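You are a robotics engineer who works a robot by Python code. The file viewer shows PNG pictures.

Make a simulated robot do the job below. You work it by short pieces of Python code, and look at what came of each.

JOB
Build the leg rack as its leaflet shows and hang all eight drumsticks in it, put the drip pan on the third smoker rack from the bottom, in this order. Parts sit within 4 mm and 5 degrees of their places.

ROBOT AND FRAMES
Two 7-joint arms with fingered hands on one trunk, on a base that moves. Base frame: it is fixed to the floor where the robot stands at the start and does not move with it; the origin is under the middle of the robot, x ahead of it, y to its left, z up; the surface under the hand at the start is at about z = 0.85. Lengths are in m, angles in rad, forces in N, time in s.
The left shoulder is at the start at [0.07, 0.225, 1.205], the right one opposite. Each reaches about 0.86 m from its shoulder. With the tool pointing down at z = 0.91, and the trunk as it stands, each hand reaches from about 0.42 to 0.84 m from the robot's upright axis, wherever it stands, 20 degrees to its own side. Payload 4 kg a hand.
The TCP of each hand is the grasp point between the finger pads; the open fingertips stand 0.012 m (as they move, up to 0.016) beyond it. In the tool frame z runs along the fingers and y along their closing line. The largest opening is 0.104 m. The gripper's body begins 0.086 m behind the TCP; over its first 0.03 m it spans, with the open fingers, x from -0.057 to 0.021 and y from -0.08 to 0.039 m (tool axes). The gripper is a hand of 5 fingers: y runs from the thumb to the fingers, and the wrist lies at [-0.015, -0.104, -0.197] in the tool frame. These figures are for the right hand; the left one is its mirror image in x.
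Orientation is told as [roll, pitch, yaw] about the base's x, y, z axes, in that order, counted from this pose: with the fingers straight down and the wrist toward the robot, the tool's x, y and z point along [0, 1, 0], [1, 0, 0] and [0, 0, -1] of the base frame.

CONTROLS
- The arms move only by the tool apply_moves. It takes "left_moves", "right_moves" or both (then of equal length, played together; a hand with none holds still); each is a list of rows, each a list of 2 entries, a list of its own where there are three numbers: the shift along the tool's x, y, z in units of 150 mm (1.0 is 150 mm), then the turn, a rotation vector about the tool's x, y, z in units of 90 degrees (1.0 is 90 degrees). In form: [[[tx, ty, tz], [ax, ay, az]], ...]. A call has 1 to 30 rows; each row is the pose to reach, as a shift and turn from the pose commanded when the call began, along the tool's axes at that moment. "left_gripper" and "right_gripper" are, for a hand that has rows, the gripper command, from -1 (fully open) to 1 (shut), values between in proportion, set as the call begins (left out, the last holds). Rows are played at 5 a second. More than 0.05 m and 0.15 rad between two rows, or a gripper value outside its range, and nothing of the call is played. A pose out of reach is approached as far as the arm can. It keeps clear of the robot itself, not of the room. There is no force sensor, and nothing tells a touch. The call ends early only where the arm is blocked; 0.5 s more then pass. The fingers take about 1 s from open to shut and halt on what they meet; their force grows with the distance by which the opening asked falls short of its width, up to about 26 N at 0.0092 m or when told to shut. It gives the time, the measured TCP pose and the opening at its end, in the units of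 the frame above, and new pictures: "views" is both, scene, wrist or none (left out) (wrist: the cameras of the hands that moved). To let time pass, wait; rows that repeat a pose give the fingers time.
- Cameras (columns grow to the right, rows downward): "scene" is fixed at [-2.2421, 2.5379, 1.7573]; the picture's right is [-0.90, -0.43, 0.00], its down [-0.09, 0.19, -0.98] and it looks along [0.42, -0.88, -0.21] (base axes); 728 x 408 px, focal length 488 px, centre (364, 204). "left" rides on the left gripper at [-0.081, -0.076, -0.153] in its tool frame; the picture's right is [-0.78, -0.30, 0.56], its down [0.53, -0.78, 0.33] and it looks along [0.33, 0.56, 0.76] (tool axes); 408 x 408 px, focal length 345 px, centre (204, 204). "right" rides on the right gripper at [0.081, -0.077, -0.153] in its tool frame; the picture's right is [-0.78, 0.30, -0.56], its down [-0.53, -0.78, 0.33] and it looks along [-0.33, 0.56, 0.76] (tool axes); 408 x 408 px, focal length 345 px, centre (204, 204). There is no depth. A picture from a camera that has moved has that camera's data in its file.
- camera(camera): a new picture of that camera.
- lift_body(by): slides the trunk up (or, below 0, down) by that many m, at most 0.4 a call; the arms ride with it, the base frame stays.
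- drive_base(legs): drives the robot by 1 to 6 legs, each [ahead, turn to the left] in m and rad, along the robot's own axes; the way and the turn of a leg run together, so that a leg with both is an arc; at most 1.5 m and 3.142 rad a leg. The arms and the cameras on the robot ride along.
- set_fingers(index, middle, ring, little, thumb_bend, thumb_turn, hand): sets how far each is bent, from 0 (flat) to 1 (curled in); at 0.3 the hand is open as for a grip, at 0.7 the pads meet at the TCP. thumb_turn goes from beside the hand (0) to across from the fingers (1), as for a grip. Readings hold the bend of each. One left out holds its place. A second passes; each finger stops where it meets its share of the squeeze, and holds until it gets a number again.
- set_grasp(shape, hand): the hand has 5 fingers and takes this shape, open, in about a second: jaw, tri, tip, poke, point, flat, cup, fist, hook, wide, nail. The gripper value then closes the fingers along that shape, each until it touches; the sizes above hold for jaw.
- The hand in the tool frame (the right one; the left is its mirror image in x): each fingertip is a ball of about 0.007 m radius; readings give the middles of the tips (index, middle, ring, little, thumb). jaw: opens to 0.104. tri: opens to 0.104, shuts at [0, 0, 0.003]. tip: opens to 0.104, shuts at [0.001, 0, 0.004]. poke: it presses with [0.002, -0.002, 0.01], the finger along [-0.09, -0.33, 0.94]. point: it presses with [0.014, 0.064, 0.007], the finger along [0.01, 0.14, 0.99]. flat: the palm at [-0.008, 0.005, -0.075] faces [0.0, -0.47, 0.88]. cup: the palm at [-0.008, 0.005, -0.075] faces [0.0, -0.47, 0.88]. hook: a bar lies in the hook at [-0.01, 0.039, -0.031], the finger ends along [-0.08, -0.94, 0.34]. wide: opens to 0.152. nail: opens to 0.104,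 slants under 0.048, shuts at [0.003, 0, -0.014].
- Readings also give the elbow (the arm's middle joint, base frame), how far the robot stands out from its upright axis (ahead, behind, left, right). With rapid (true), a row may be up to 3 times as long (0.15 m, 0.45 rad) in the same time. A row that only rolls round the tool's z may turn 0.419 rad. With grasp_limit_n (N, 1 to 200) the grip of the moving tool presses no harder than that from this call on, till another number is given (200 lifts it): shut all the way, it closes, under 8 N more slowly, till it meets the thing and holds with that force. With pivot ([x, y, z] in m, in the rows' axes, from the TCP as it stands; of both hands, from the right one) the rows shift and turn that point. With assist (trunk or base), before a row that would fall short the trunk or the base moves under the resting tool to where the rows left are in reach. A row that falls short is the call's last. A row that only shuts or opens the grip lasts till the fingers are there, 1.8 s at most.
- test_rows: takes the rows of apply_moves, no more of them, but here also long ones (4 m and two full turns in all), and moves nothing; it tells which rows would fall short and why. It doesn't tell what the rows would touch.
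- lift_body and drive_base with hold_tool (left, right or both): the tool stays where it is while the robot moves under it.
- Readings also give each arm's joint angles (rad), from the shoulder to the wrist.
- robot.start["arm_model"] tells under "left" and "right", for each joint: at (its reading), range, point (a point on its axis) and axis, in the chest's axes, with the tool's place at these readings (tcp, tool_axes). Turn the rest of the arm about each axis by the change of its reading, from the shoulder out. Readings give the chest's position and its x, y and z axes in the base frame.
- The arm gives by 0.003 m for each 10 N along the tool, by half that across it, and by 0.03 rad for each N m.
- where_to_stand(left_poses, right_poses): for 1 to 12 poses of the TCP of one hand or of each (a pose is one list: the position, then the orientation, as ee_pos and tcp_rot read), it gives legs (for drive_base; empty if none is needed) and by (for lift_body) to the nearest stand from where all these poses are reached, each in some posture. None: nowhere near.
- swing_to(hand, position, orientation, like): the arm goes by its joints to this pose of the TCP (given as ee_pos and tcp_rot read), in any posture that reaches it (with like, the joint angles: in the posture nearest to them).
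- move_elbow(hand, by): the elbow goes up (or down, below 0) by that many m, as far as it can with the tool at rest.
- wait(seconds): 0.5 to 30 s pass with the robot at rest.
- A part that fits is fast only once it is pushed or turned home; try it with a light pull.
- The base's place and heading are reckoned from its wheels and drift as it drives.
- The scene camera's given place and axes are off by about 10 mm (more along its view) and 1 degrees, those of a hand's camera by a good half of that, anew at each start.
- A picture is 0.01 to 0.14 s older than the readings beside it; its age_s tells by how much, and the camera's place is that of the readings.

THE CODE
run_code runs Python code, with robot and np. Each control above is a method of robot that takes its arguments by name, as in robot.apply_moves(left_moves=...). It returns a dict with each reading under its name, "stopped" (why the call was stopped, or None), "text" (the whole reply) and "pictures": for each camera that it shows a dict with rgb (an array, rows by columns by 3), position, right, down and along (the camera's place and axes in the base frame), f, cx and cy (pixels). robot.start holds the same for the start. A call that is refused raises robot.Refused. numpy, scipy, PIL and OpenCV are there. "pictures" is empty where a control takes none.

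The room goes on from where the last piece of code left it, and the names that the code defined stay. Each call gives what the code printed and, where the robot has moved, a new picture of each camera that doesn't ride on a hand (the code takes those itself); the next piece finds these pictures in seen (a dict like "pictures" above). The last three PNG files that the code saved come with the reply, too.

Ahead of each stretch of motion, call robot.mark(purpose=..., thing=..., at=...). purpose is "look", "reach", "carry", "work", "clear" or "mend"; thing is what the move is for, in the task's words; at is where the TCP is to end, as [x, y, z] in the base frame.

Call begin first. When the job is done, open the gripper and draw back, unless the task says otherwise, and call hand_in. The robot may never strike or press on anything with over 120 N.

Request:
begin()

```text
The code runs in /workdir/runs/start0.
time_s: 0.0
left_ee_pos: [0.3809, 0.477, 1.123]
left_tcp_rot: [-0.001, 0.001, -0.001]
left_gripper_width: 0.1037
left_shape: jaw
left_bend: [0.3, 0.3, 0.3, 0.3, 0.3, 0.97]
left_fingertips: [[-0.0062, 0.0575, 0.0037], [0.011, 0.0583, 0.0041], [0.0281, 0.0596, 0.0006], [0.0432, 0.0573, -0.0186], [-0.0004, -0.0588, 0.002]]
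left_joint angles: [-0.415, 1.251, 1.075, 2.087, 1.433, -1.639, 0.232]
left_elbow: [0.0447, 0.5455, 1.1214]
right_ee_pos: [0.4372, 0.0559, 1.172]
right_tcp_rot: [-0.001, -0.001, 0.0]
right_gripper_width: 0.1034
right_shape: jaw
right_bend: [0.3, 0.3, 0.3, 0.3, 0.3, 0.97]
right_fingertips: [[0.0067, 0.0578, 0.0032], [-0.0111, 0.0588, 0.004], [-0.0282, 0.0589, -0.0005], [-0.0437, 0.0566, -0.0186], [-0.0002, -0.0594, 0.0023]]
right_joint angles: [2.014, 0.188, -1.459, 1.887, -1.738, 1.7, -1.466]
right_elbow: [0.3654, -0.2673, 1.3471]
trunk travel left (down, up): [-0.7, 0.24]
robot x, y, heading: [-0.0012, -0.0001, -0.001]
stands out: [0.514, 0.27, 0.608, 0.325]
chest position: [0.0012, 0.0003, 1.2042]
chest axes: [[1.0, 0.0, -0.0001], [0.0, 1.0, -0.0002], [0.0001, 0.0002, 1.0]]
at 0 s; pictures: scene
```

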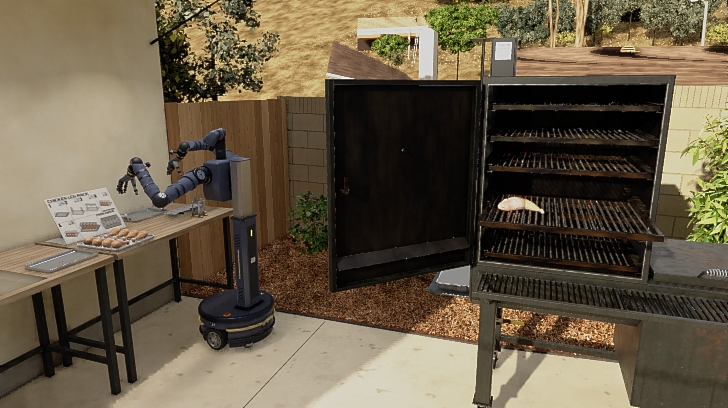

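```python
from PIL import Image
import cv2
def save(p,name,scale=2,crop=None):
    im=Image.fromarray(p['rgb'])
    if crop: im=im.crop(crop)
    im=im.resize((int(im.width*scale),int(im.height*scale)),Image.LANCZOS); im.save(name)
P={}
for c in ['scene','left','right']:
    r=robot.camera(camera=c); P[c]=r['pictures'][c]
    print(c,{k:v for k,v in P[c].items() if k!='rgb'})
save(P['scene'],'s.png',5,(0,140,260,340))
save(P['left'],'l.png');save(P['right'],'r.png')
print(robot.start['arm_model'])
print(robot.start.keys())
```

```text
scene {'position': array([-2.2421,  2.5379,  1.7573]), 'right': array([-0.9009, -0.434 ,  0.    ]), 'down': array([-0.093 ,  0.193 , -0.9768]), 'along': array([ 0.424 , -0.88  , -0.2142]), 'f': 488.5, 'cx': 364.0, 'cy': 204.0, 'age_s': 0.111}
left {'position': array([0.3039, 0.3974, 1.2767]), 'right': array([-0.2972, -0.7756, -0.5569]), 'down': array([-0.7765,  0.5357, -0.3318]), 'along': array([ 0.5557,  0.3338, -0.7614]), 'f': 344.7, 'cx': 204.0, 'cy': 204.0, 'age_s': 0.014}
right {'position': array([0.3619, 0.1377, 1.3249]), 'right': array([ 0.296 , -0.7754,  0.5578]), 'down': array([-0.777 , -0.5351, -0.3315]), 'along': array([ 0.5556, -0.3353, -0.7608]), 'f': 344.7, 'cx': 204.0, 'cy': 204.0, 'age_s': 0.046}
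{'left': {'at': [-0.41591, 1.25192, 1.07495, 2.08776, 1.43361, -1.63904, 0.23143], 'range': [[-1.15192, 2.96706], [-0.40143, 2.56563], [-2.56563, 2.56563], [0.03491, 2.51327], [-2.86234, 2.86234], [-2.00713, 2.00713], [-3.00197, 3.00197]], 'point': [[0.0698, 0.1547, 0.0001], [0.0698, 0.2247, 0.0001], [0.0573, 0.3188, -0.0282], [0.0435, 0.5436, -0.083], [0.1218, 0.5401, -0.0189], [0.2765, 0.4917, 0.1157], [0.3096, 0.4916, 0.0718]], 'axis': [[0.0, -1.0, -0.0002], [0.9148, 0.0001, -0.4039], [0.1266, -0.9497, 0.2865], [0.6222, -0.149, -0.7686], [-0.7342, 0.2297, -0.6389], [-0.1841, -0.9731, -0.1383], [-0.6019, 0.0004, 0.7986]], 'slides': [False, False, False, False, False, False, False], 'tcp': [0.381, 0.4766, -0.0815], 'tool_axes': [[0.001, 1.0, 0.0003], [1.0, -0.001, 0.0001], [0.0001, 0.0003, -1.0]]}, 'right': {'at': [2.01394, 0.18867, -1.45944, 1.8867, -1.7387, 1.7003, -1.46538], 'range': [[-1.15192, 2.96706], [-0.40143, 2.56563], [-2.56563, 2.56563], [0.03491, 2.51327], [-2.86234, 2.86234], [-2.00713, 2.00713], [-3.00197, 3.00197]], 'point': [[0.0698, -0.1553, 0.0], [0.0698, -0.2253, 0.0], [0.1577, -0.2438, 0.0417], [0.365, -0.2676, 0.1427], [0.3667, -0.1673, 0.1558], [0.3328, 0.0405, 0.1644], [0.3659, 0.0406, 0.1205]], 'axis': [[0.0, -1.0, -0.0002], [0.429, 0.0002, -0.9033], [0.8873, -0.1876, 0.4213], [-0.4451, -0.1093, 0.8888], [-0.161, 0.9861, 0.0407], [-0.7941, -0.105, -0.5986], [0.6019, 0.0002, -0.7986]], 'slides': [False, False, False, False, False, False, False], 'tcp': [0.4372, 0.0556, -0.0328], 'tool_axes': [[0.0001, 1.0, 0.0003], [1.0, -0.0001, 0.0001], [0.0001, 0.0003, -1.0]]}}
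dict_keys(['stopped', 'text', 'time_s', 'left_ee_pos', 'left_tcp_rot', 'left_gripper_width', 'left_shape', 'left_bend', 'left_fingertips', 'left_joint angles', 'left_elbow', 'right_ee_pos', 'right_tcp_rot', 'right_gripper_width', 'right_shape', 'right_bend', 'right_fingertips', 'right_joint angles', 'right_elbow', 'trunk travel left (down, up)', 'robot x, y, heading', 'stands out', 'chest position', 'chest axes', 'pictures', 'arm_model'])
at 0 s; pictures: s.png, l.png, r.png
```

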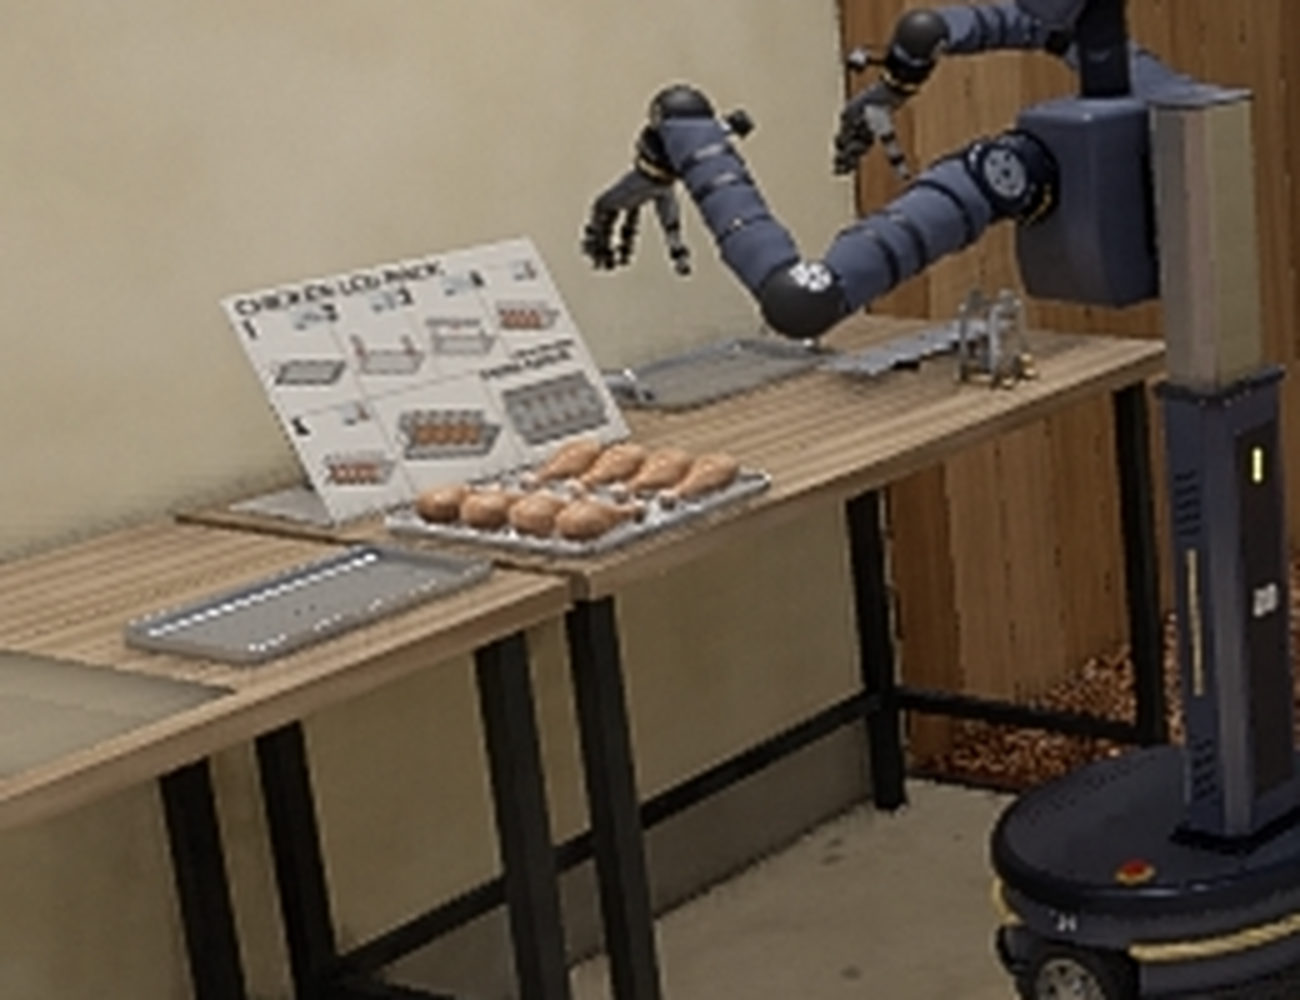

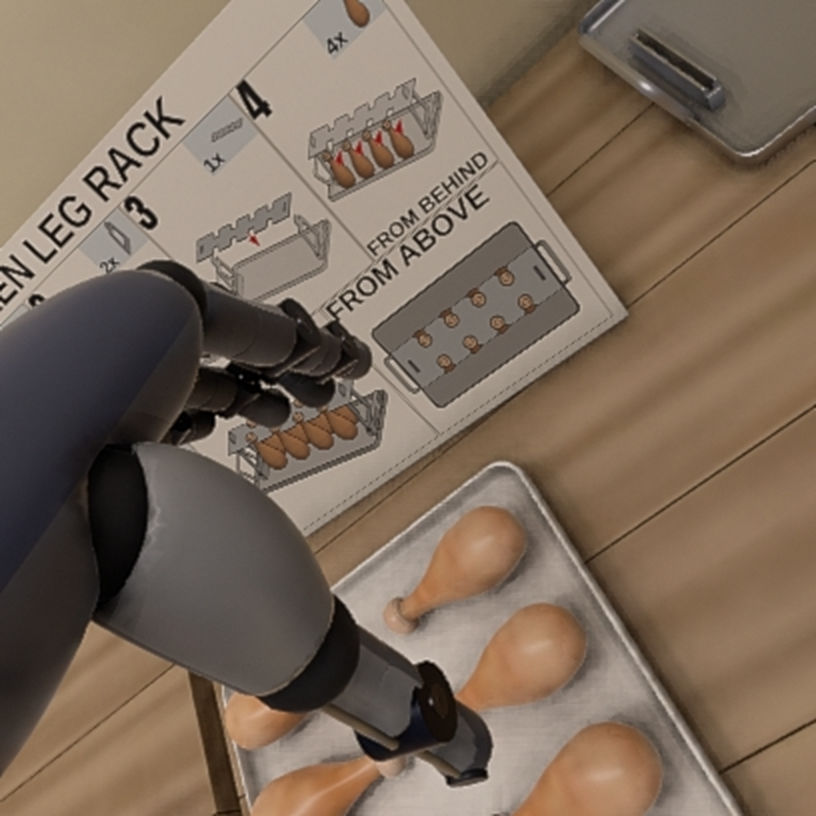

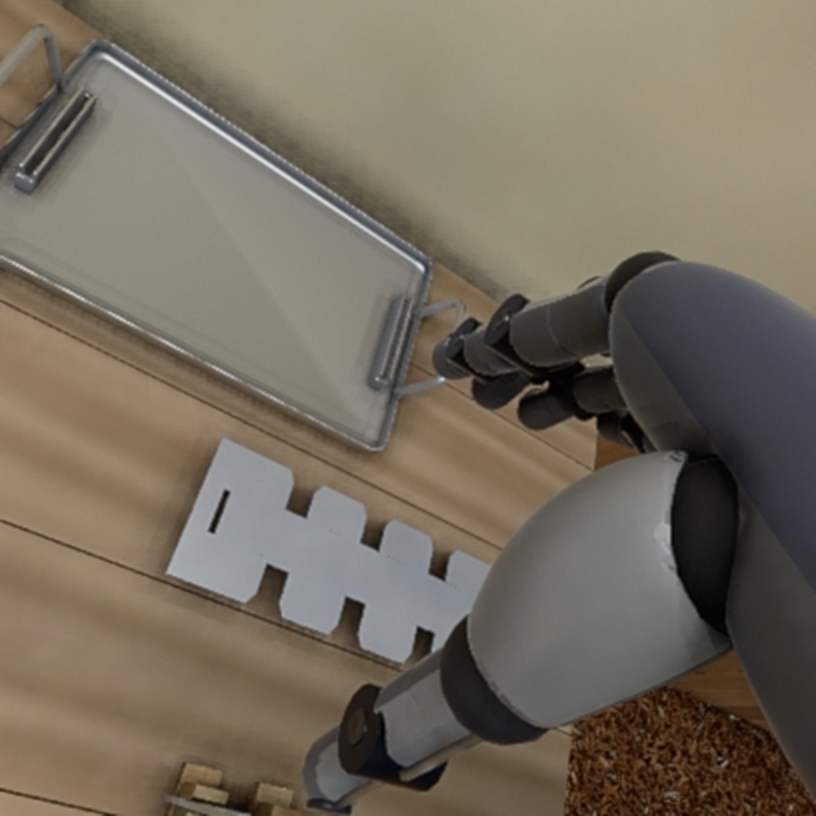

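```python
from scipy.spatial.transform import Rotation as Rot, Slerp
import pickle
np.set_printoptions(precision=4,suppress=True,linewidth=150)
R0=np.array([[0,1,0],[1,0,0],[0,0,-1.]]).T
def rpy2R(r): return Rot.from_euler('xyz',r).as_matrix()@R0
def R2rpy(R): return Rot.from_matrix(R@R0.T).as_euler('xyz')
def ray(p,u,v):
    d=p['along']+p['right']*(u-p['cx'])/p['f']+p['down']*(v-p['cy'])/p['f']
    return d/np.linalg.norm(d)
def onz(p,u,v,z):
    d=ray(p,u,v); return p['position']+d*(z-p['position'][2])/d[2]
def proj(p,X):
    X=np.asarray(X,float)-p['position']
    z=X@p['along']
    return np.stack([p['cx']+p['f']*(X@p['right'])/z,p['cy']+p['f']*(X@p['down'])/z],-1)
def tri(obs):
    A=np.zeros((3,3));b=np.zeros(3)
    for p,u,v in obs:
        d=ray(p,u,v);M=np.eye(3)-np.outer(d,d);A+=M;b+=M@p['position']
    X=np.linalg.solve(A,b)
    return X,[np.round(proj(p,X)-[u,v],1) for p,u,v in obs]
def planeview(p,o,a,b,w,h,res):
    # image cols along a, rows along b
    uu,vv=np.meshgrid(np.arange(int(w/res))*res,np.arange(int(h/res))*res)
    X=np.asarray(o)+uu[...,None]*np.asarray(a)+vv[...,None]*np.asarray(b)
    q=proj(p,X).astype(np.float32)-0.5
    bad=((X-p['position'])@p['along'])<0.01
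    q[bad]=-100
    return cv2.remap(p['rgb'],q[...,0],q[...,1],cv2.INTER_CUBIC)
def top(p,z,x0,x1,y0,y1,res=0.001,grid=0.05,name=None):
    im=planeview(p,[x1,y1,z],[0,-1,0],[-1,0,0],y1-y0,x1-x0,res).copy()
    if grid:
        ov=im.copy()
        for x in np.arange(np.ceil(x0/grid)*grid,x1,grid):
            r=int(round((x1-x)/res));cv2.line(ov,(0,r),(im.shape[1],r),(0,255,255),1);cv2.putText(im,'%.2f'%x,(2,r-2),0,0.4,(255,255,0),1);cv2.putText(ov,'%.2f'%x,(2,r-2),0,0.4,(255,255,0),1)
        for y in np.arange(np.ceil(y0/grid)*grid,y1,grid):
            c=int(round((y1-y)/res));cv2.line(ov,(c,0),(c,im.shape[0]),(0,255,255),1);cv2.putText(im,'%.2f'%y,(c+2,12),0,0.4,(255,255,0),1);cv2.putText(ov,'%.2f'%y,(c+2,12),0,0.4,(255,255,0),1)
        im=cv2.addWeighted(im,0.75,ov,0.25,0)
    if name: Image.fromarray(im).save(name)
    return im
P0=dict(P)
top(P['right'],0.85,0.2,1.05,-0.7,0.4,name='a.png')
top(P['left'],0.85,0.2,1.05,-0.1,0.9,name='b.png')
top(P['scene'],0.85,0.1,1.2,-0.8,1.4,res=0.0015,grid=0.1,name='c.png')
```

```text
at 0 s; pictures: a.png, b.png, c.png
```

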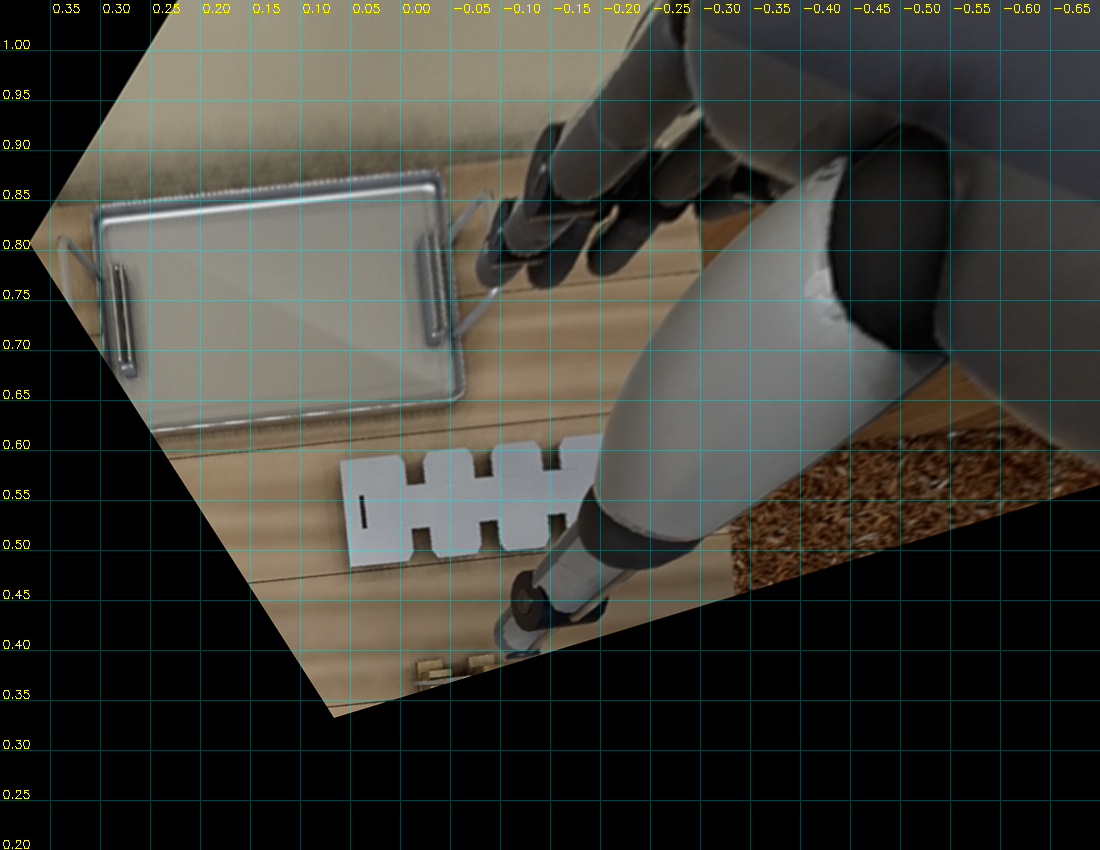

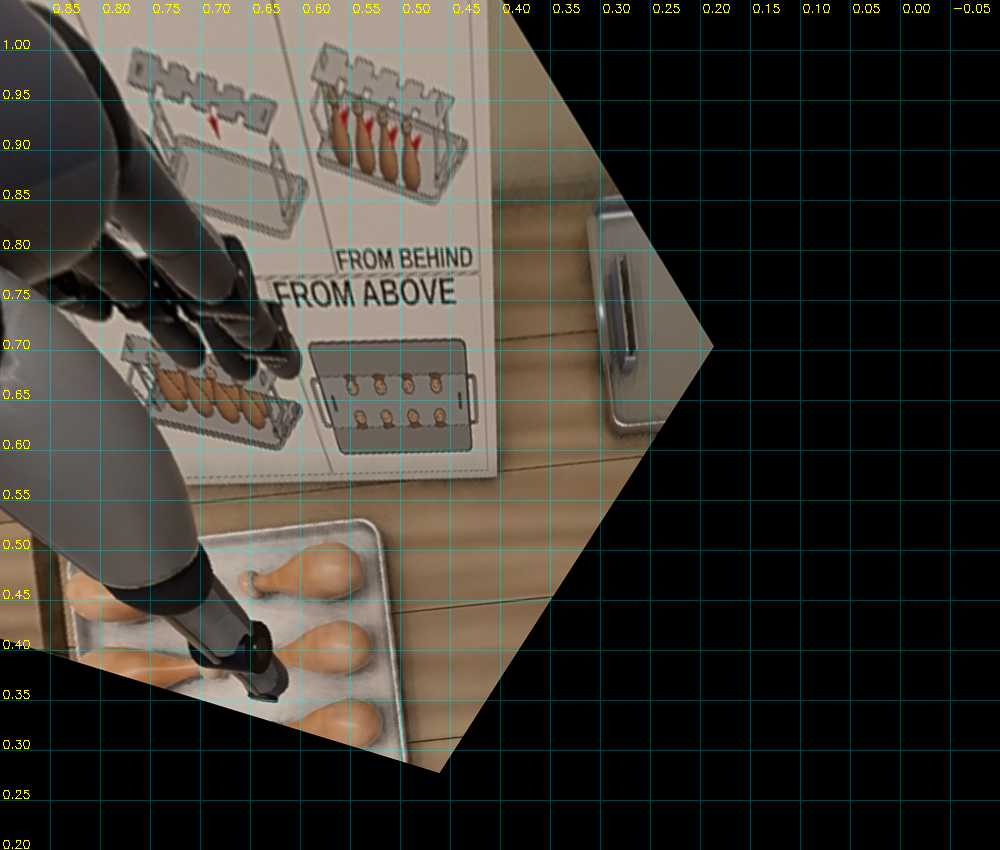

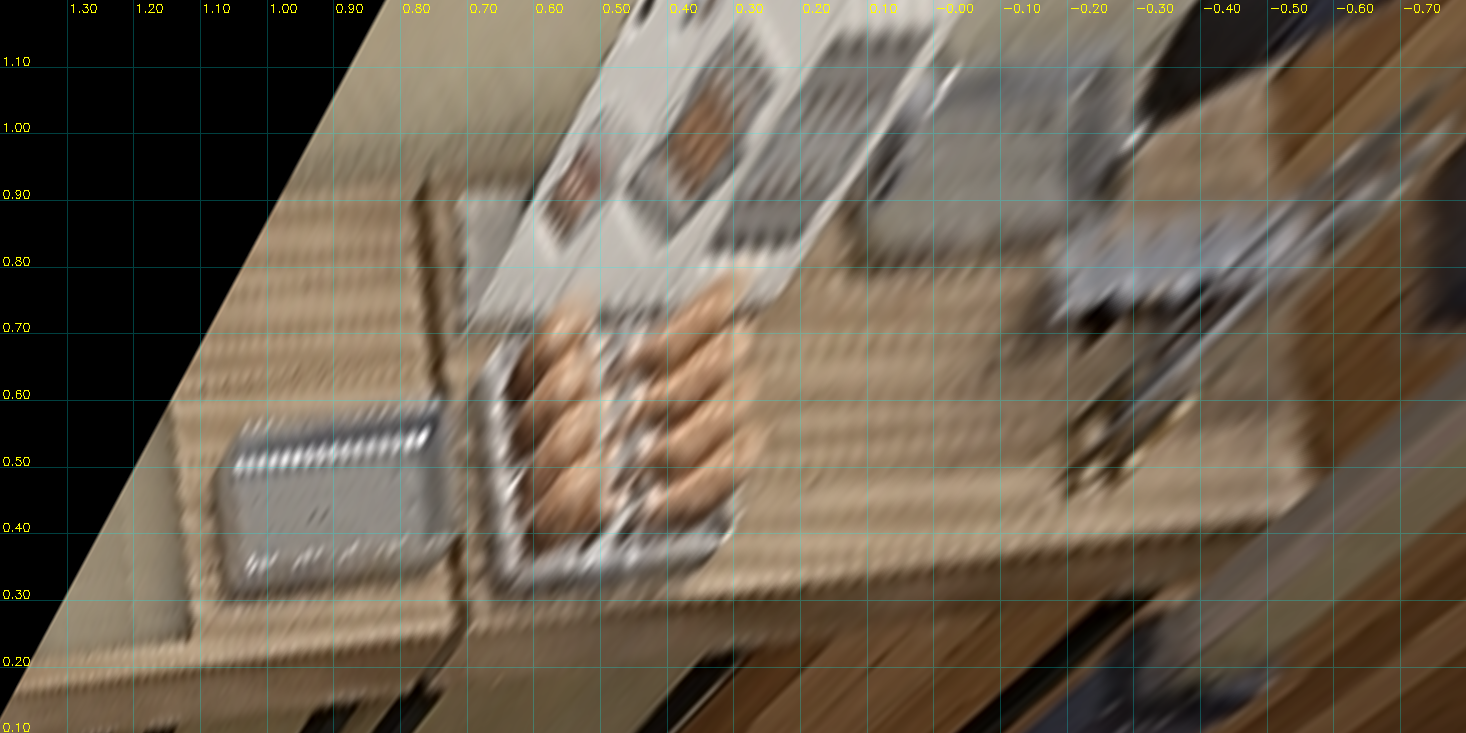

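```python
ims=[robot.camera(camera='scene')['pictures']['scene']['rgb'].astype(float) for i in range(6)]
avg=np.mean(ims,0)
print(np.std(ims,0).mean())
g=(255*(avg/255)**0.6).astype(np.uint8)
save({'rgb':g},'s.png',4,(420,30,728,330))
save({'rgb':avg.astype(np.uint8)},'s2.png',9,(30,175,170,280))
save({'rgb':avg.astype(np.uint8)},'s3.png',10,(115,180,245,235))
```

```text
0.6551366304762546
at 0 s; pictures: s.png, s2.png, s3.png
```

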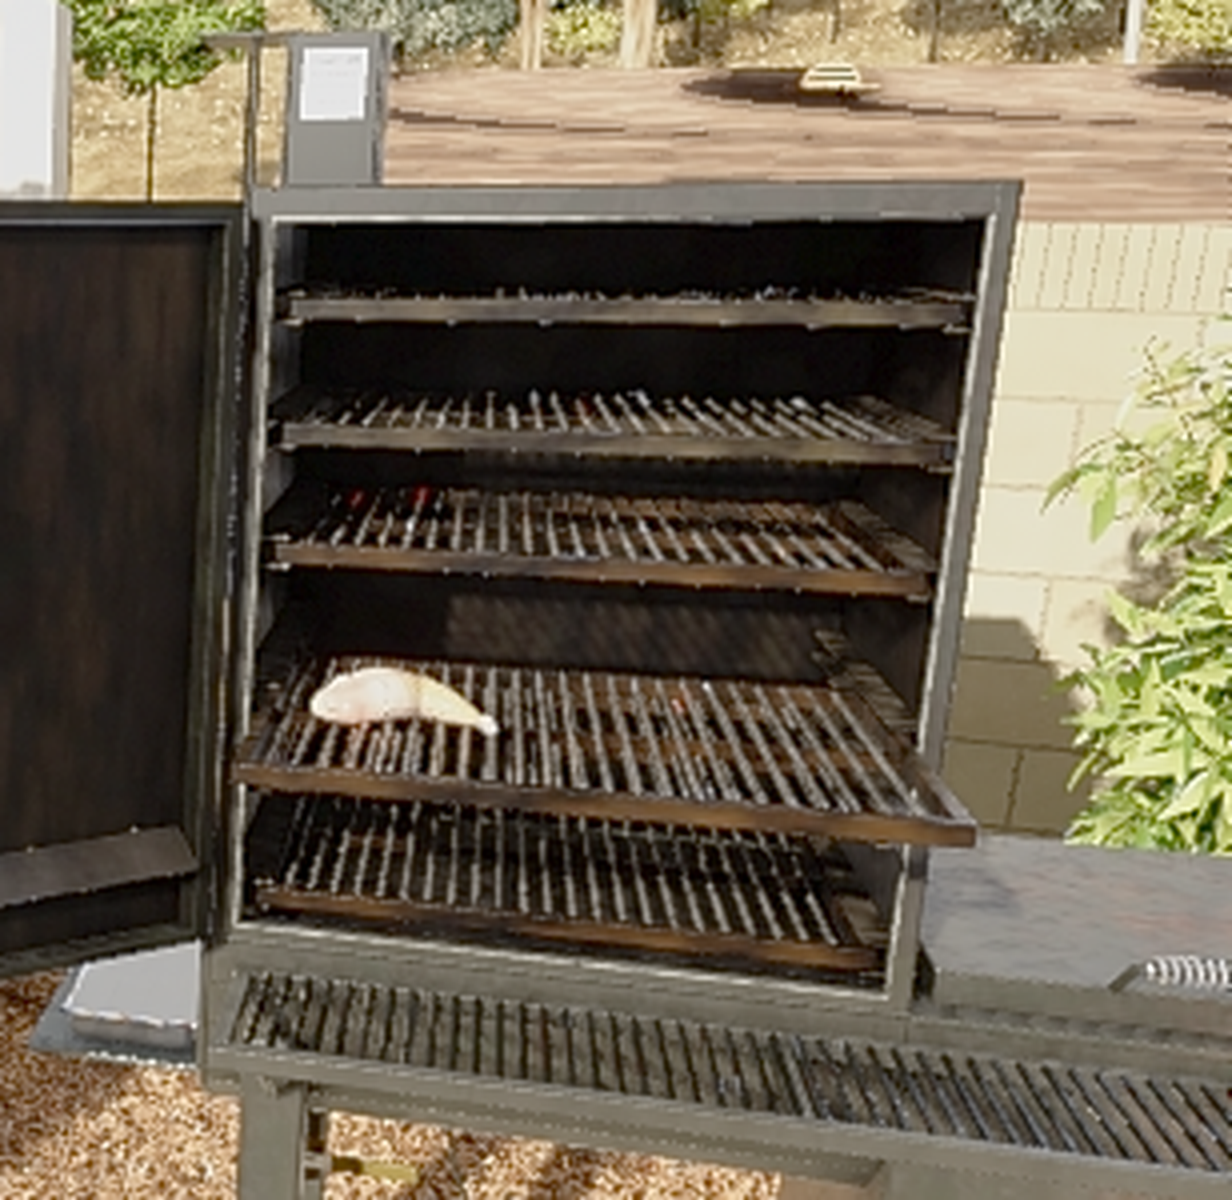

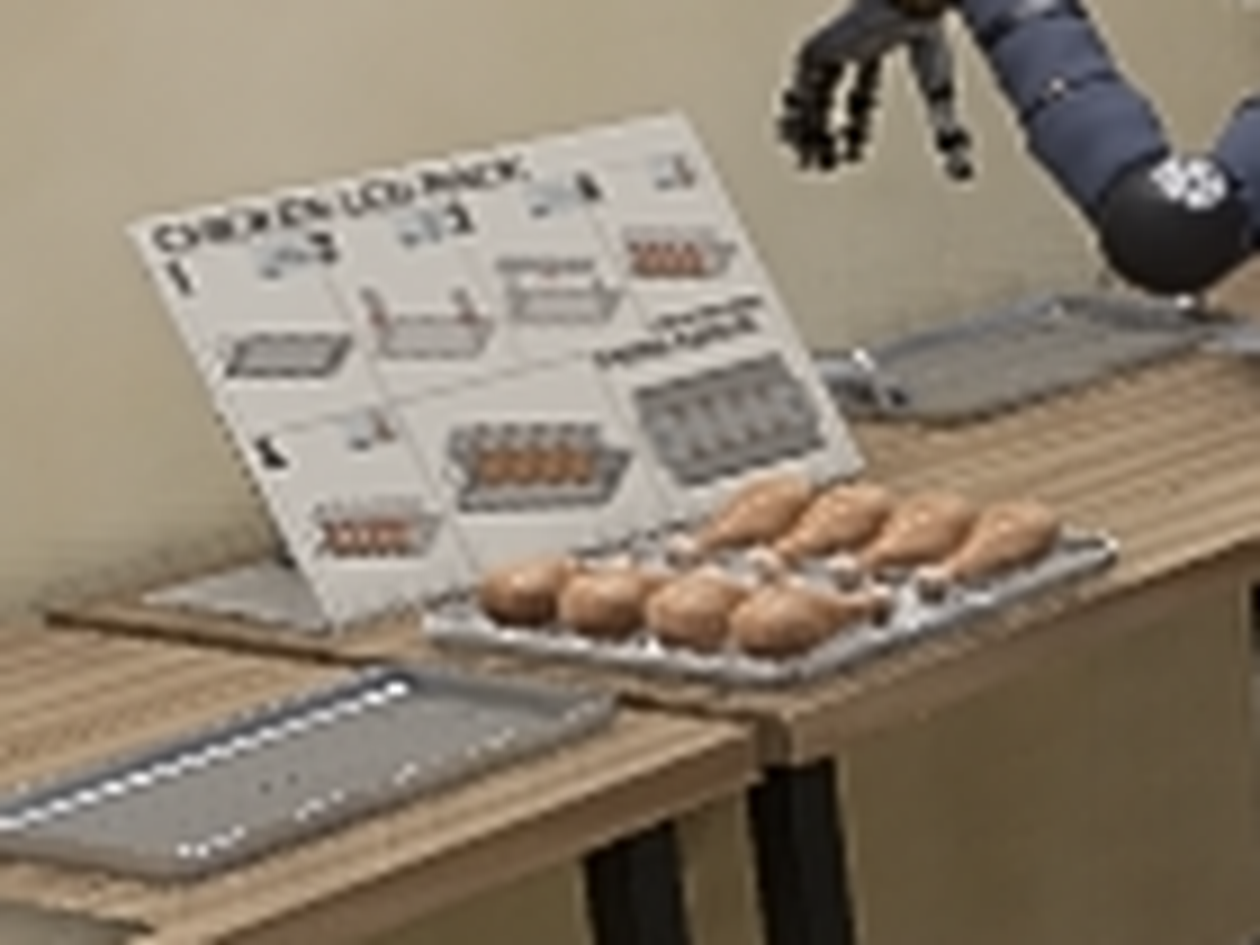

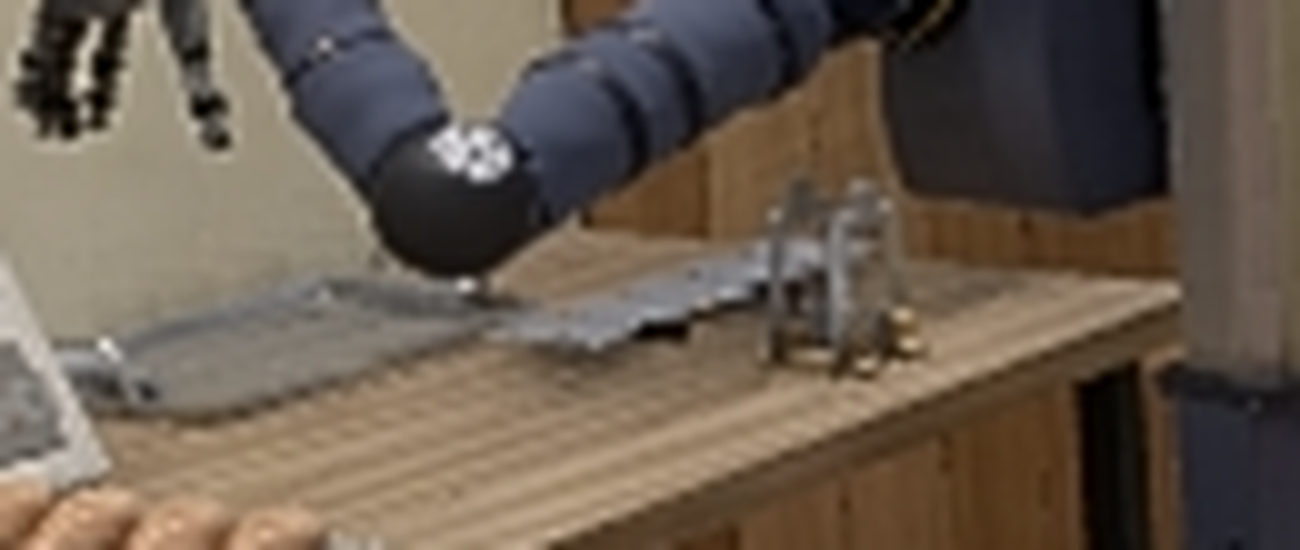

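```python
import time
from scipy.optimize import least_squares
AM=robot.start['arm_model']
S={'r':robot.start}
def upd(r):
    S['r']=r; return r
def fk(hand,q,full=False):
    m=AM[hand];R=np.eye(3);t=np.zeros(3);pts=[]
    for i in range(7):
        a=np.array(m['axis'][i]);a/=np.linalg.norm(a);p=np.array(m['point'][i])
        pts.append(R@p+t)
        Ri=Rot.from_rotvec(a*(q[i]-m['at'][i])).as_matrix()
        t=t+R@(p-Ri@p);R=R@Ri
    X=R@np.array(m['tcp'])+t; Q=R@np.array(m['tool_axes']).T
    return (X,Q,pts) if full else (X,Q)
def chest(r=None):
    r=r or S['r']; return np.array(r['chest position']),np.array(r['chest axes']).T
def ik(hand,X,Q,q0=None,ch=None,w=0.003):
    c,C=ch or chest()
    Xc=C.T@(np.array(X)-c);Qc=C.T@Q
    q0=np.array(q0 if q0 is not None else S['r'][hand+'_joint angles'])
    rg=np.array(AM[hand]['range']);lo=rg[:,0]+0.05;hi=rg[:,1]-0.05
    q0=np.clip(q0,lo+1e-3,hi-1e-3)
    def f(q):
        x,R=fk(hand,q)
        return np.r_[x-Xc,0.2*Rot.from_matrix(R@Qc.T).as_rotvec(),w*(q-q0)]
    s=least_squares(f,q0,bounds=(lo,hi))
    e=f(s.x)
    return s.x,np.linalg.norm(e[:3]),np.linalg.norm(e[3:6])/0.2
def pose(hand,r=None):
    r=r or S['r']; return np.array(r[hand+'_ee_pos']),rpy2R(r[hand+'_tcp_rot'])
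CAM={'left':dict(p=np.array([-0.081,-0.076,-0.153])),'right':dict(p=np.array([0.081,-0.077,-0.153]))}
for h in CAM:
    X,Q=pose(h);p=P0[h]
    CAM[h]['p']=Q.T@(p['position']-X);CAM[h]['R']=Q.T@np.array([p['right'],p['down'],p['along']]).T
    print(h,CAM[h])
def camat(h,X,Q):
    R=Q@CAM[h]['R']
    return dict(position=np.array(X)+Q@CAM[h]['p'],right=R[:,0],down=R[:,1],along=R[:,2],f=344.7,cx=204.,cy=204.)
for h in CAM:
    x,R,pts=fk(h,S['r'][h+'_joint angles'],True);print(x+chest()[0],np.array(pts)+chest()[0])
# leaflet corners & uprights
print(onz(P0['left'],313.5,157,0.85))
print(robot.test_rows(right_moves=[[[-0.5,-1.2,0.3],[0,0,0]]])['text'])
```

```text
left {'p': array([-0.0798, -0.0771, -0.1535]), 'R': array([[-0.7753,  0.5353,  0.3351],
       [-0.2959, -0.7767,  0.5561],
       [ 0.558 ,  0.332 ,  0.7605]])}
right {'p': array([ 0.0816, -0.0751, -0.1531]), 'R': array([[-0.776 , -0.5348, -0.3345],
       [ 0.2966, -0.7773,  0.5548],
       [-0.5567,  0.3313,  0.7617]])}
[0.3823 0.4773 1.1228] [[0.071  0.155  1.2043]
 [0.071  0.225  1.2043]
 [0.0585 0.3191 1.1759]
 [0.0447 0.5438 1.1209]
 [0.1229 0.5405 1.1851]
 [0.2775 0.4924 1.3199]
 [0.3107 0.4923 1.276 ]]
[0.4379 0.0562 1.1714] [[ 0.071  -0.155   1.2042]
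 [ 0.071  -0.225   1.2042]
 [ 0.1589 -0.2434  1.2459]
 [ 0.3662 -0.2671  1.3469]
 [ 0.3678 -0.1668  1.36  ]
 [ 0.3337  0.041   1.3686]
 [ 0.3668  0.0411  1.3247]]
[0.5749 0.4043 0.85  ]
right hand would fall short: row 1 (row 1: the arm would meet the robot's body; short by 0.014 m and 0.0 rad; the last pose is in reach with the trunk moved by -0.2 m; with assist the robot looks for a place from which the rows are in reach)
right fingertips at the last pose, as now bent (base frame): [[0.315, -0.013, 1.124], [0.316, -0.03, 1.123], [0.316, -0.047, 1.127], [0.314, -0.062, 1.146], [0.198, -0.019, 1.125]]
at 0 s; pictures: scene
```

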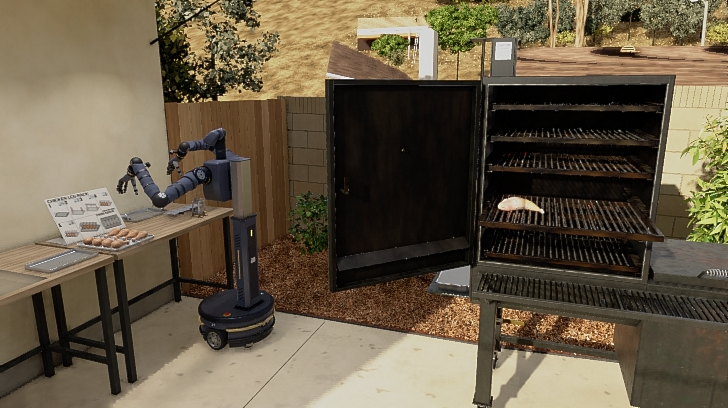

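```python
CMD={h:pose(h) for h in ['left','right']}
CMD['left']=(np.array([0.381,0.477,1.123]),R0.copy());CMD['right']=(np.array([0.4372,0.0559,1.172]),R0.copy())
def Rz(a): return Rot.from_euler('z',a,degrees=True).as_matrix()
def Ry(a): return Rot.from_euler('y',a,degrees=True).as_matrix()
def Rx(a): return Rot.from_euler('x',a,degrees=True).as_matrix()
def ori(yaw=0,pitch=0,roll=0): return Rz(yaw)@Ry(pitch)@Rx(roll)@R0
def dense(start,wps,blend=0.03):
    pts=[start]+[(np.array(w[0],float),w[1]) for w in wps]
    Xs=[];Qs=[]
    for (a,A),(b,B) in zip(pts[:-1],pts[1:]):
        rv=Rot.from_matrix(B@A.T).as_rotvec()
        n=max(2,int(max(np.linalg.norm(b-a)/0.002,np.linalg.norm(rv)/0.006)))
        for t in np.arange(n)/n:
            Xs.append(a+(b-a)*t);Qs.append(Rot.from_rotvec(rv*t).as_matrix()@A)
    Xs.append(pts[-1][0]);Qs.append(pts[-1][1])
    Xs=np.array(Xs);k=int(blend/0.002)
    if k>0 and len(wps)>1:
        Y=Xs.copy()
        for i in range(len(Xs)):
            kk=min(k,i,len(Xs)-1-i);Y[i]=Xs[i-kk:i+kk+1].mean(0)
        Xs=Y
    return Xs,Qs
def timing(Xs,Qs,v=0.04,w=0.13,v0=0.015,v1=0.01):
    d=np.linalg.norm(np.diff(Xs,axis=0),axis=1)
    a=np.array([np.linalg.norm(Rot.from_matrix(B@A.T).as_rotvec()) for A,B in zip(Qs[:-1],Qs[1:])])
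    e=np.maximum(d,a*v/w);s=np.r_[0,np.cumsum(e)];L=s[-1];sm=(s[1:]+s[:-1])/2
    acc=0.012
    vel=np.minimum(v,np.minimum(np.sqrt(v0**2+2*acc*sm),np.sqrt(v1**2+acc*(L-sm))))
    return np.r_[0,np.cumsum(e/vel+1e-9)]
def plan(hand,wps,n=None,blend=0.03,start=None,**k):
    Xs,Qs=dense(start or CMD[hand],wps,blend);T=timing(Xs,Qs,**k)
    m=max(1,int(np.ceil(T[-1])));n=max(n or 0,m)
    out=[]
    for t in np.linspace(0,T[-1],n+1)[1:]:
        f=np.interp(t,T,np.arange(len(T)));i=min(int(f),len(T)-2);f-=i
        rv=Rot.from_matrix(Qs[i+1]@Qs[i].T).as_rotvec()
        out.append((Xs[i]*(1-f)+Xs[i+1]*f,Rot.from_rotvec(rv*f).as_matrix()@Qs[i]))
    return out
def torows(hand,ps,start=None):
    X,Q=start or CMD[hand]
    return [[(Q.T@(x-X)/0.15).tolist(),(Rot.from_matrix(Q.T@q).as_rotvec()/(np.pi/2)).tolist()] for x,q in ps]
def test(left=None,right=None,**k):
    a={}
    for h,w in (('left',left),('right',right)):
        if w: a[h+'_moves']=torows(h,[(np.array(x,float),q) for x,q in w])
    t=robot.test_rows(**a)['text']
    return '\n'.join(l for l in t.split('\n') if 'fingertips' not in l)
PICS=[]
def shot(c,n=3):
    rs=[robot.camera(camera=c) for i in range(n)]
    p=dict(rs[-1]['pictures'][c]);p['rgb']=np.mean([r['pictures'][c]['rgb'] for r in rs],0).round().astype(np.uint8)
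    p['cam']=c;p['id']=len(PICS);p['read']={k:v for k,v in S['r'].items() if k not in('pictures','text','arm_model')};PICS.append(p);return p
def report(r,hands):
    if r['stopped']: print('STOPPED',r['stopped']);print(r['text'])
    for h in hands:
        X,Q=pose(h,r);e=X-CMD[h][0];er=np.degrees(Rot.from_matrix(Q@CMD[h][1].T).as_rotvec())
        print(h,'t=%.1f'%r['time_s'],X,'err mm',np.round(e*1000,1),'deg',np.round(er,1),'w',r[h+'_gripper_width'],'q',np.round(r[h+'_joint angles'],2),'elb',np.round(r[h+'_elbow'],2))
def play(ps,lg=None,rg=None,quiet=False,**kw):
    n=len(next(iter(ps.values())));i=0;chunks=int(np.ceil(n/30));sz=int(np.ceil(n/chunks))
    while i<n:
        a=dict(kw)
        for h in ps: a[h+'_moves']=torows(h,ps[h][i:i+sz])
        if lg is not None and i==0:a['left_gripper']=lg
        if rg is not None and i==0:a['right_gripper']=rg
        r=upd(robot.apply_moves(**a))
        for h in ps: CMD[h]=ps[h][min(i+sz,n)-1]
        i+=sz
        bad=r['stopped'] or 'short' in r['text']
        if bad:
            print('!!',r['text']);break
    if not quiet: report(r,ps.keys())
    return r
def go(left=None,right=None,lg=None,rg=None,v=0.04,w=0.13,v0=0.015,v1=0.01,blend=0.03,n=None,**kw):
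    W={h:x for h,x in(('left',left),('right',right)) if x}
    k=dict(v=v,w=w,v0=v0,v1=v1,blend=blend)
    n=max([len(plan(h,W[h],**k)) for h in W]+[n or 0])
    return play({h:plan(h,W[h],n=n,**k) for h in W},lg,rg,**kw)
r=robot.camera(camera='left');print(r['text'])
Lp=([0.36,0.66,1.15],ori(22,-14));Rp=([0.33,-0.19,1.14],ori(85))
print(test([Lp],[Rp]))
leaf=np.array([[0.575,0.404,0.85],[0.53,0.93,0.85],[0.72,0.42,1.13],[0.68,0.95,1.13]])
print(proj(P0['left'],leaf));print(proj(camat('left',*Lp),leaf))
print(proj(camat('right',*Rp),[[0.33,-0.05,0.85],[0.33,-0.05,1.0],[0.55,0,0.88],[0.75,0.12,0.85]]))
```

```text
taken
right hand would fall short: row 1 (row 1: joint 6, 7 at its end (1 is at the shoulder); short by 0.032 m and 0.175 rad; another posture of the arm reaches the last pose; with assist the robot looks for a place from which the rows are in reach)
[[ 313.627   156.8167]
 [  70.8785  341.8801]
 [ 145.4829  -54.0025]
 [-108.9851  239.9342]]
[[ 630.7301  149.6494]
 [ 204.4396  266.8613]
 [ 546.0975 -216.7388]
 [  99.6721  109.1177]]
[[111.2259 216.2689]
 [160.9784 173.2463]
 [249.413  245.57  ]
 [319.8882 238.4212]]
at 0 s; pictures: scene
```

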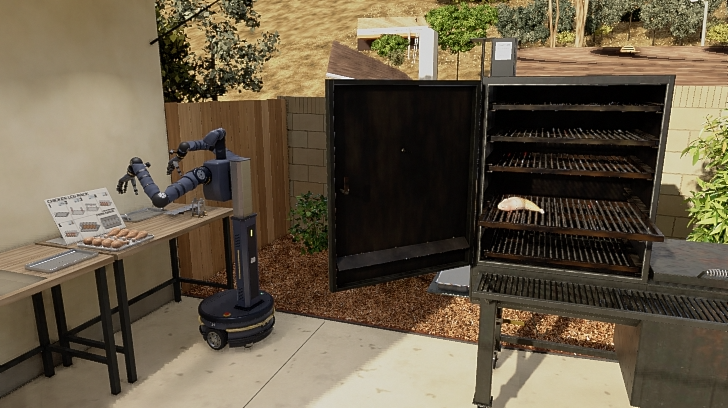

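```python
def allik(hand,X,Q,ch=None,n=25,seed=0):
    rng=np.random.default_rng(seed);rg=np.array(AM[hand]['range']);out=[]
    for i in range(n):
        q0=rg.mean(1)+rng.uniform(-.35,.35,7)*(rg[:,1]-rg[:,0])
        q,e,a=ik(hand,X,Q,q0,ch,w=0.001)
        if e<0.002 and a<0.02:
            m=np.minimum(q-rg[:,0],rg[:,1]-q).min()
            c,C=ch or chest()
            out.append((m,q,fk(hand,q,True)[2][3]+c))
    out.sort(key=lambda t:-t[0]);return out
for dz in (0,0.15):
    ch=(chest()[0]+[0,0,dz],np.eye(3))
    for nm,X,Q in [('up yaw90',[0.33,-0.05,0.99],ori(95)),('up yaw0',[0.33,-0.05,0.99],ori(5)),('sockR yaw0',[0.76,-0.03,0.99],ori(5)),('sockR yaw90',[0.76,-0.03,0.99],ori(95)),('sockL yaw90',[0.73,0.28,0.99],ori(95)),('sockL yaw0',[0.73,0.28,0.99],ori(5))]:
        o=allik('right',X,Q,ch,n=12)
        print(dz,nm,len(o))
        for m,q,e in o[:3]:print('    ',round(m,2),np.round(q,2),np.round(e,2))
for Rp in [([0.36,-0.10,1.17],ori(45,10)),([0.36,-0.10,1.12],ori(60,0)),([0.34,-0.02,1.15],ori(30,15)),([0.35,-0.1,1.1],ori(90,0))]:
    print(Rp[0],test(None,[Rp]))
    print(proj(camat('right',*Rp),[[0.33,-0.05,0.85],[0.33,-0.05,1.0],[0.55,0,0.88],[0.75,0.12,0.85]]).round().tolist())
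```

```text
0 up yaw90 5
     0.19 [ 0.81  0.62 -0.79  2.32  1.43 -1.52 -0.25] [ 0.28 -0.41  1.02]
     0.19 [ 0.98  0.73 -0.98  2.32  1.5  -1.35 -0.23] [ 0.29 -0.43  1.07]
     0.09 [ 1.4   0.84 -1.45  2.32 -1.52  1.01  2.92] [ 0.3  -0.46  1.17]
0 up yaw0 0
0 sockR yaw0 9
     0.48 [ 1.51  0.07 -1.5   0.74 -2.05  1.05 -2.46] [ 0.4  -0.23  1.19]
     0.47 [ 1.59  0.07 -1.71  0.74 -1.87  0.97 -2.42] [ 0.4  -0.23  1.21]
     0.45 [ 1.68  0.05 -1.97  0.74  1.52 -0.87  0.74] [ 0.4  -0.22  1.23]
0 sockR yaw90 0
0 sockL yaw90 0
0 sockL yaw0 0
0.15 up yaw90 8
     0.35 [ 0.35  0.58 -0.76  2.16  1.09 -1.41 -0.62] [ 0.18 -0.39  1.09]
     0.35 [ 0.55  0.71 -1.01  2.16  1.17 -1.21 -0.53] [ 0.22 -0.43  1.14]
     0.35 [ 0.26  0.49 -0.65  2.16 -2.1   1.52  2.46] [ 0.16 -0.37  1.07]
0.15 up yaw0 8
     0.13 [ 1.01  0.51 -1.81  2.39  0.24 -1.75  1.77] [ 0.32 -0.37  1.19]
     0.13 [-0.31 -0.05 -0.63  2.39 -0.48 -1.53  0.3 ] [-0.01 -0.2   1.04]
     0.13 [ 0.78  0.54 -1.6   2.39  0.12 -1.79  1.55] [ 0.28 -0.38  1.15]
0.15 sockR yaw0 8
     0.34 [ 1.28 -0.06 -1.52  0.44 -2.13  0.77 -2.52] [ 0.39 -0.19  1.26]
     0.34 [ 1.31 -0.06 -1.65  0.44 -2.01  0.75 -2.5 ] [ 0.39 -0.19  1.27]
     0.33 [ 1.36 -0.07 -1.89  0.44  1.36 -0.69  0.66] [ 0.39 -0.18  1.28]
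0.15 sockR yaw90 0
0.15 sockL yaw90 0
0.15 sockL yaw0 0
[0.36, -0.1, 1.17] every row is in reach
[[51.0, 247.0], [71.0, 233.0], [195.0, 176.0], [256.0, 105.0]]
[0.36, -0.1, 1.12] every row is in reach
[[44.0, 271.0], [82.0, 237.0], [210.0, 228.0], [275.0, 177.0]]
[0.34, -0.02, 1.15] every row is in reach
[[103.0, 283.0], [136.0, 296.0], [222.0, 174.0], [265.0, 71.0]]
[0.35, -0.1, 1.1] right hand would fall short: row 1 (row 1: joint 7 at its end (1 is at the shoulder); short by 0.027 m and 0.227 rad; another posture of the arm reaches the last pose; with assist the robot looks for a place from which the rows are in reach)
[[83.0, 264.0], [136.0, 228.0], [250.0, 304.0], [333.0, 292.0]]
at 0 s; pictures: scene
```

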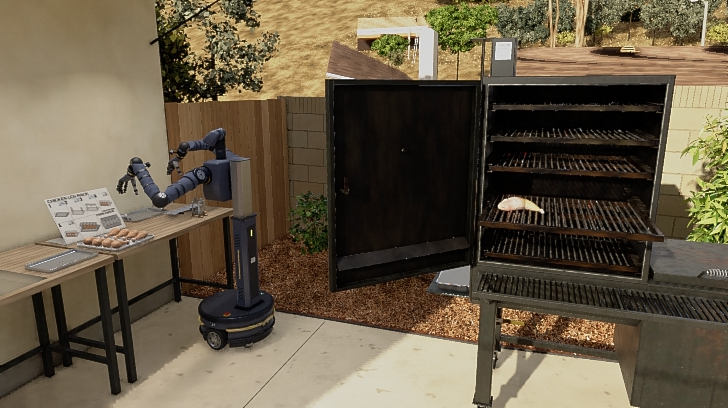

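```python
leaf=np.array([[0.575,0.404,0.85],[0.55,0.67,0.85],[0.53,0.93,0.85],[0.72,0.42,1.13],[0.70,0.68,1.13],[0.68,0.95,1.13]])
for Lp in [([0.34,0.74,1.15],ori(15,-12)),([0.32,0.72,1.16],ori(20,-12)),([0.30,0.70,1.17],ori(25,-10)),([0.28,0.72,1.15],ori(15,-15)),([0.30,0.76,1.17],ori(10,-8))]:
    print(Lp[0],test([Lp]),proj(camat('left',*Lp),leaf).round().tolist())
for Rp in [([0.34,0.0,1.15],ori(45,10)),([0.33,-0.03,1.15],ori(50,8)),([0.33,-0.05,1.17],ori(55,10)),([0.32,-0.02,1.13],ori(55,5))]:
    print(Rp[0],test(None,[Rp]))
    print(proj(camat('right',*Rp),[[0.33,-0.05,0.85],[0.33,-0.05,1.0],[0.55,0,0.88],[0.57,-0.25,0.88],[0.75,0.12,0.85]]).round().tolist())
```

```text
[0.34, 0.74, 1.15] every row is in reach [[663.0, 81.0], [387.0, 194.0], [227.0, 258.0], [572.0, -284.0], [270.0, -37.0], [107.0, 95.0]]
[0.32, 0.72, 1.16] every row is in reach [[668.0, 92.0], [386.0, 190.0], [229.0, 241.0], [602.0, -285.0], [283.0, -42.0], [122.0, 80.0]]
[0.3, 0.7, 1.17] every row is in reach [[663.0, 94.0], [381.0, 176.0], [230.0, 217.0], [636.0, -306.0], [293.0, -59.0], [132.0, 57.0]]
[0.28, 0.72, 1.15] every row is in reach [[610.0, 71.0], [369.0, 178.0], [224.0, 241.0], [505.0, -232.0], [260.0, -29.0], [118.0, 89.0]]
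[0.3, 0.76, 1.17] every row is in reach [[590.0, 42.0], [369.0, 161.0], [225.0, 236.0], [499.0, -267.0], [252.0, -49.0], [100.0, 86.0]]
[0.34, 0.0, 1.15] every row is in reach
[[90.0, 319.0], [126.0, 334.0], [230.0, 233.0], [286.0, 389.0], [285.0, 149.0]]
[0.33, -0.03, 1.15] every row is in reach
[[86.0, 301.0], [124.0, 303.0], [230.0, 231.0], [278.0, 393.0], [288.0, 158.0]]
[0.33, -0.05, 1.17] every row is in reach
[[84.0, 277.0], [116.0, 276.0], [228.0, 226.0], [262.0, 388.0], [293.0, 162.0]]
[0.32, -0.02, 1.13] every row is in reach
[[91.0, 320.0], [138.0, 321.0], [242.0, 255.0], [286.0, 433.0], [299.0, 186.0]]
at 0 s; pictures: scene
```

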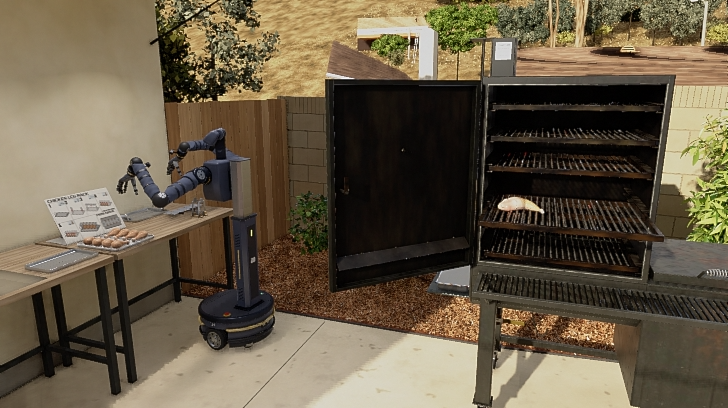

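```python
for h in ['left','right']:
    p=shot(h)
Lp=([0.31,0.69,1.17],ori(17,-15));Rp=([0.33,-0.06,1.15],ori(50,16))
print(test([Lp],[Rp]))
print(proj(camat('left',*Lp),leaf).round().tolist())
print(proj(camat('right',*Rp),[[0.33,-0.05,0.85],[0.33,-0.05,1.0],[0.55,0,0.88],[0.57,-0.25,0.88],[0.75,0.12,0.85]]).round().tolist())
robot.mark(purpose='look',thing='leaflet and leg rack parts',at=Lp[0])
r=go([Lp],[Rp])
pl=shot('left');pr=shot('right');save(pl,'l.png',2.5);save(pr,'r.png',2.5)
```

```text
every row is in reach
[[606.0, 114.0], [363.0, 207.0], [220.0, 260.0], [506.0, -187.0], [258.0, 3.0], [117.0, 110.0]]
[[99.0, 248.0], [129.0, 249.0], [244.0, 189.0], [282.0, 347.0], [311.0, 117.0]]
left t=2.5 [0.3112 0.6909 1.1697] err mm [ 1.2  0.9 -0.3] deg [ 0.1  0.  -0.3] w 0.1037 q [-0.33  1.11  1.44  1.65  1.22 -1.68 -0.23] elb [0.03 0.53 1.09]
right t=2.5 [ 0.3301 -0.0597  1.1503] err mm [0.1 0.3 0.3] deg [-0.2 -0.1  0.2] w 0.1036 q [ 1.83  0.62 -1.22  2.24 -1.35  1.57 -2.33] elb [ 0.34 -0.4   1.28]
at 2 s; pictures: scene, l.png, r.png
```

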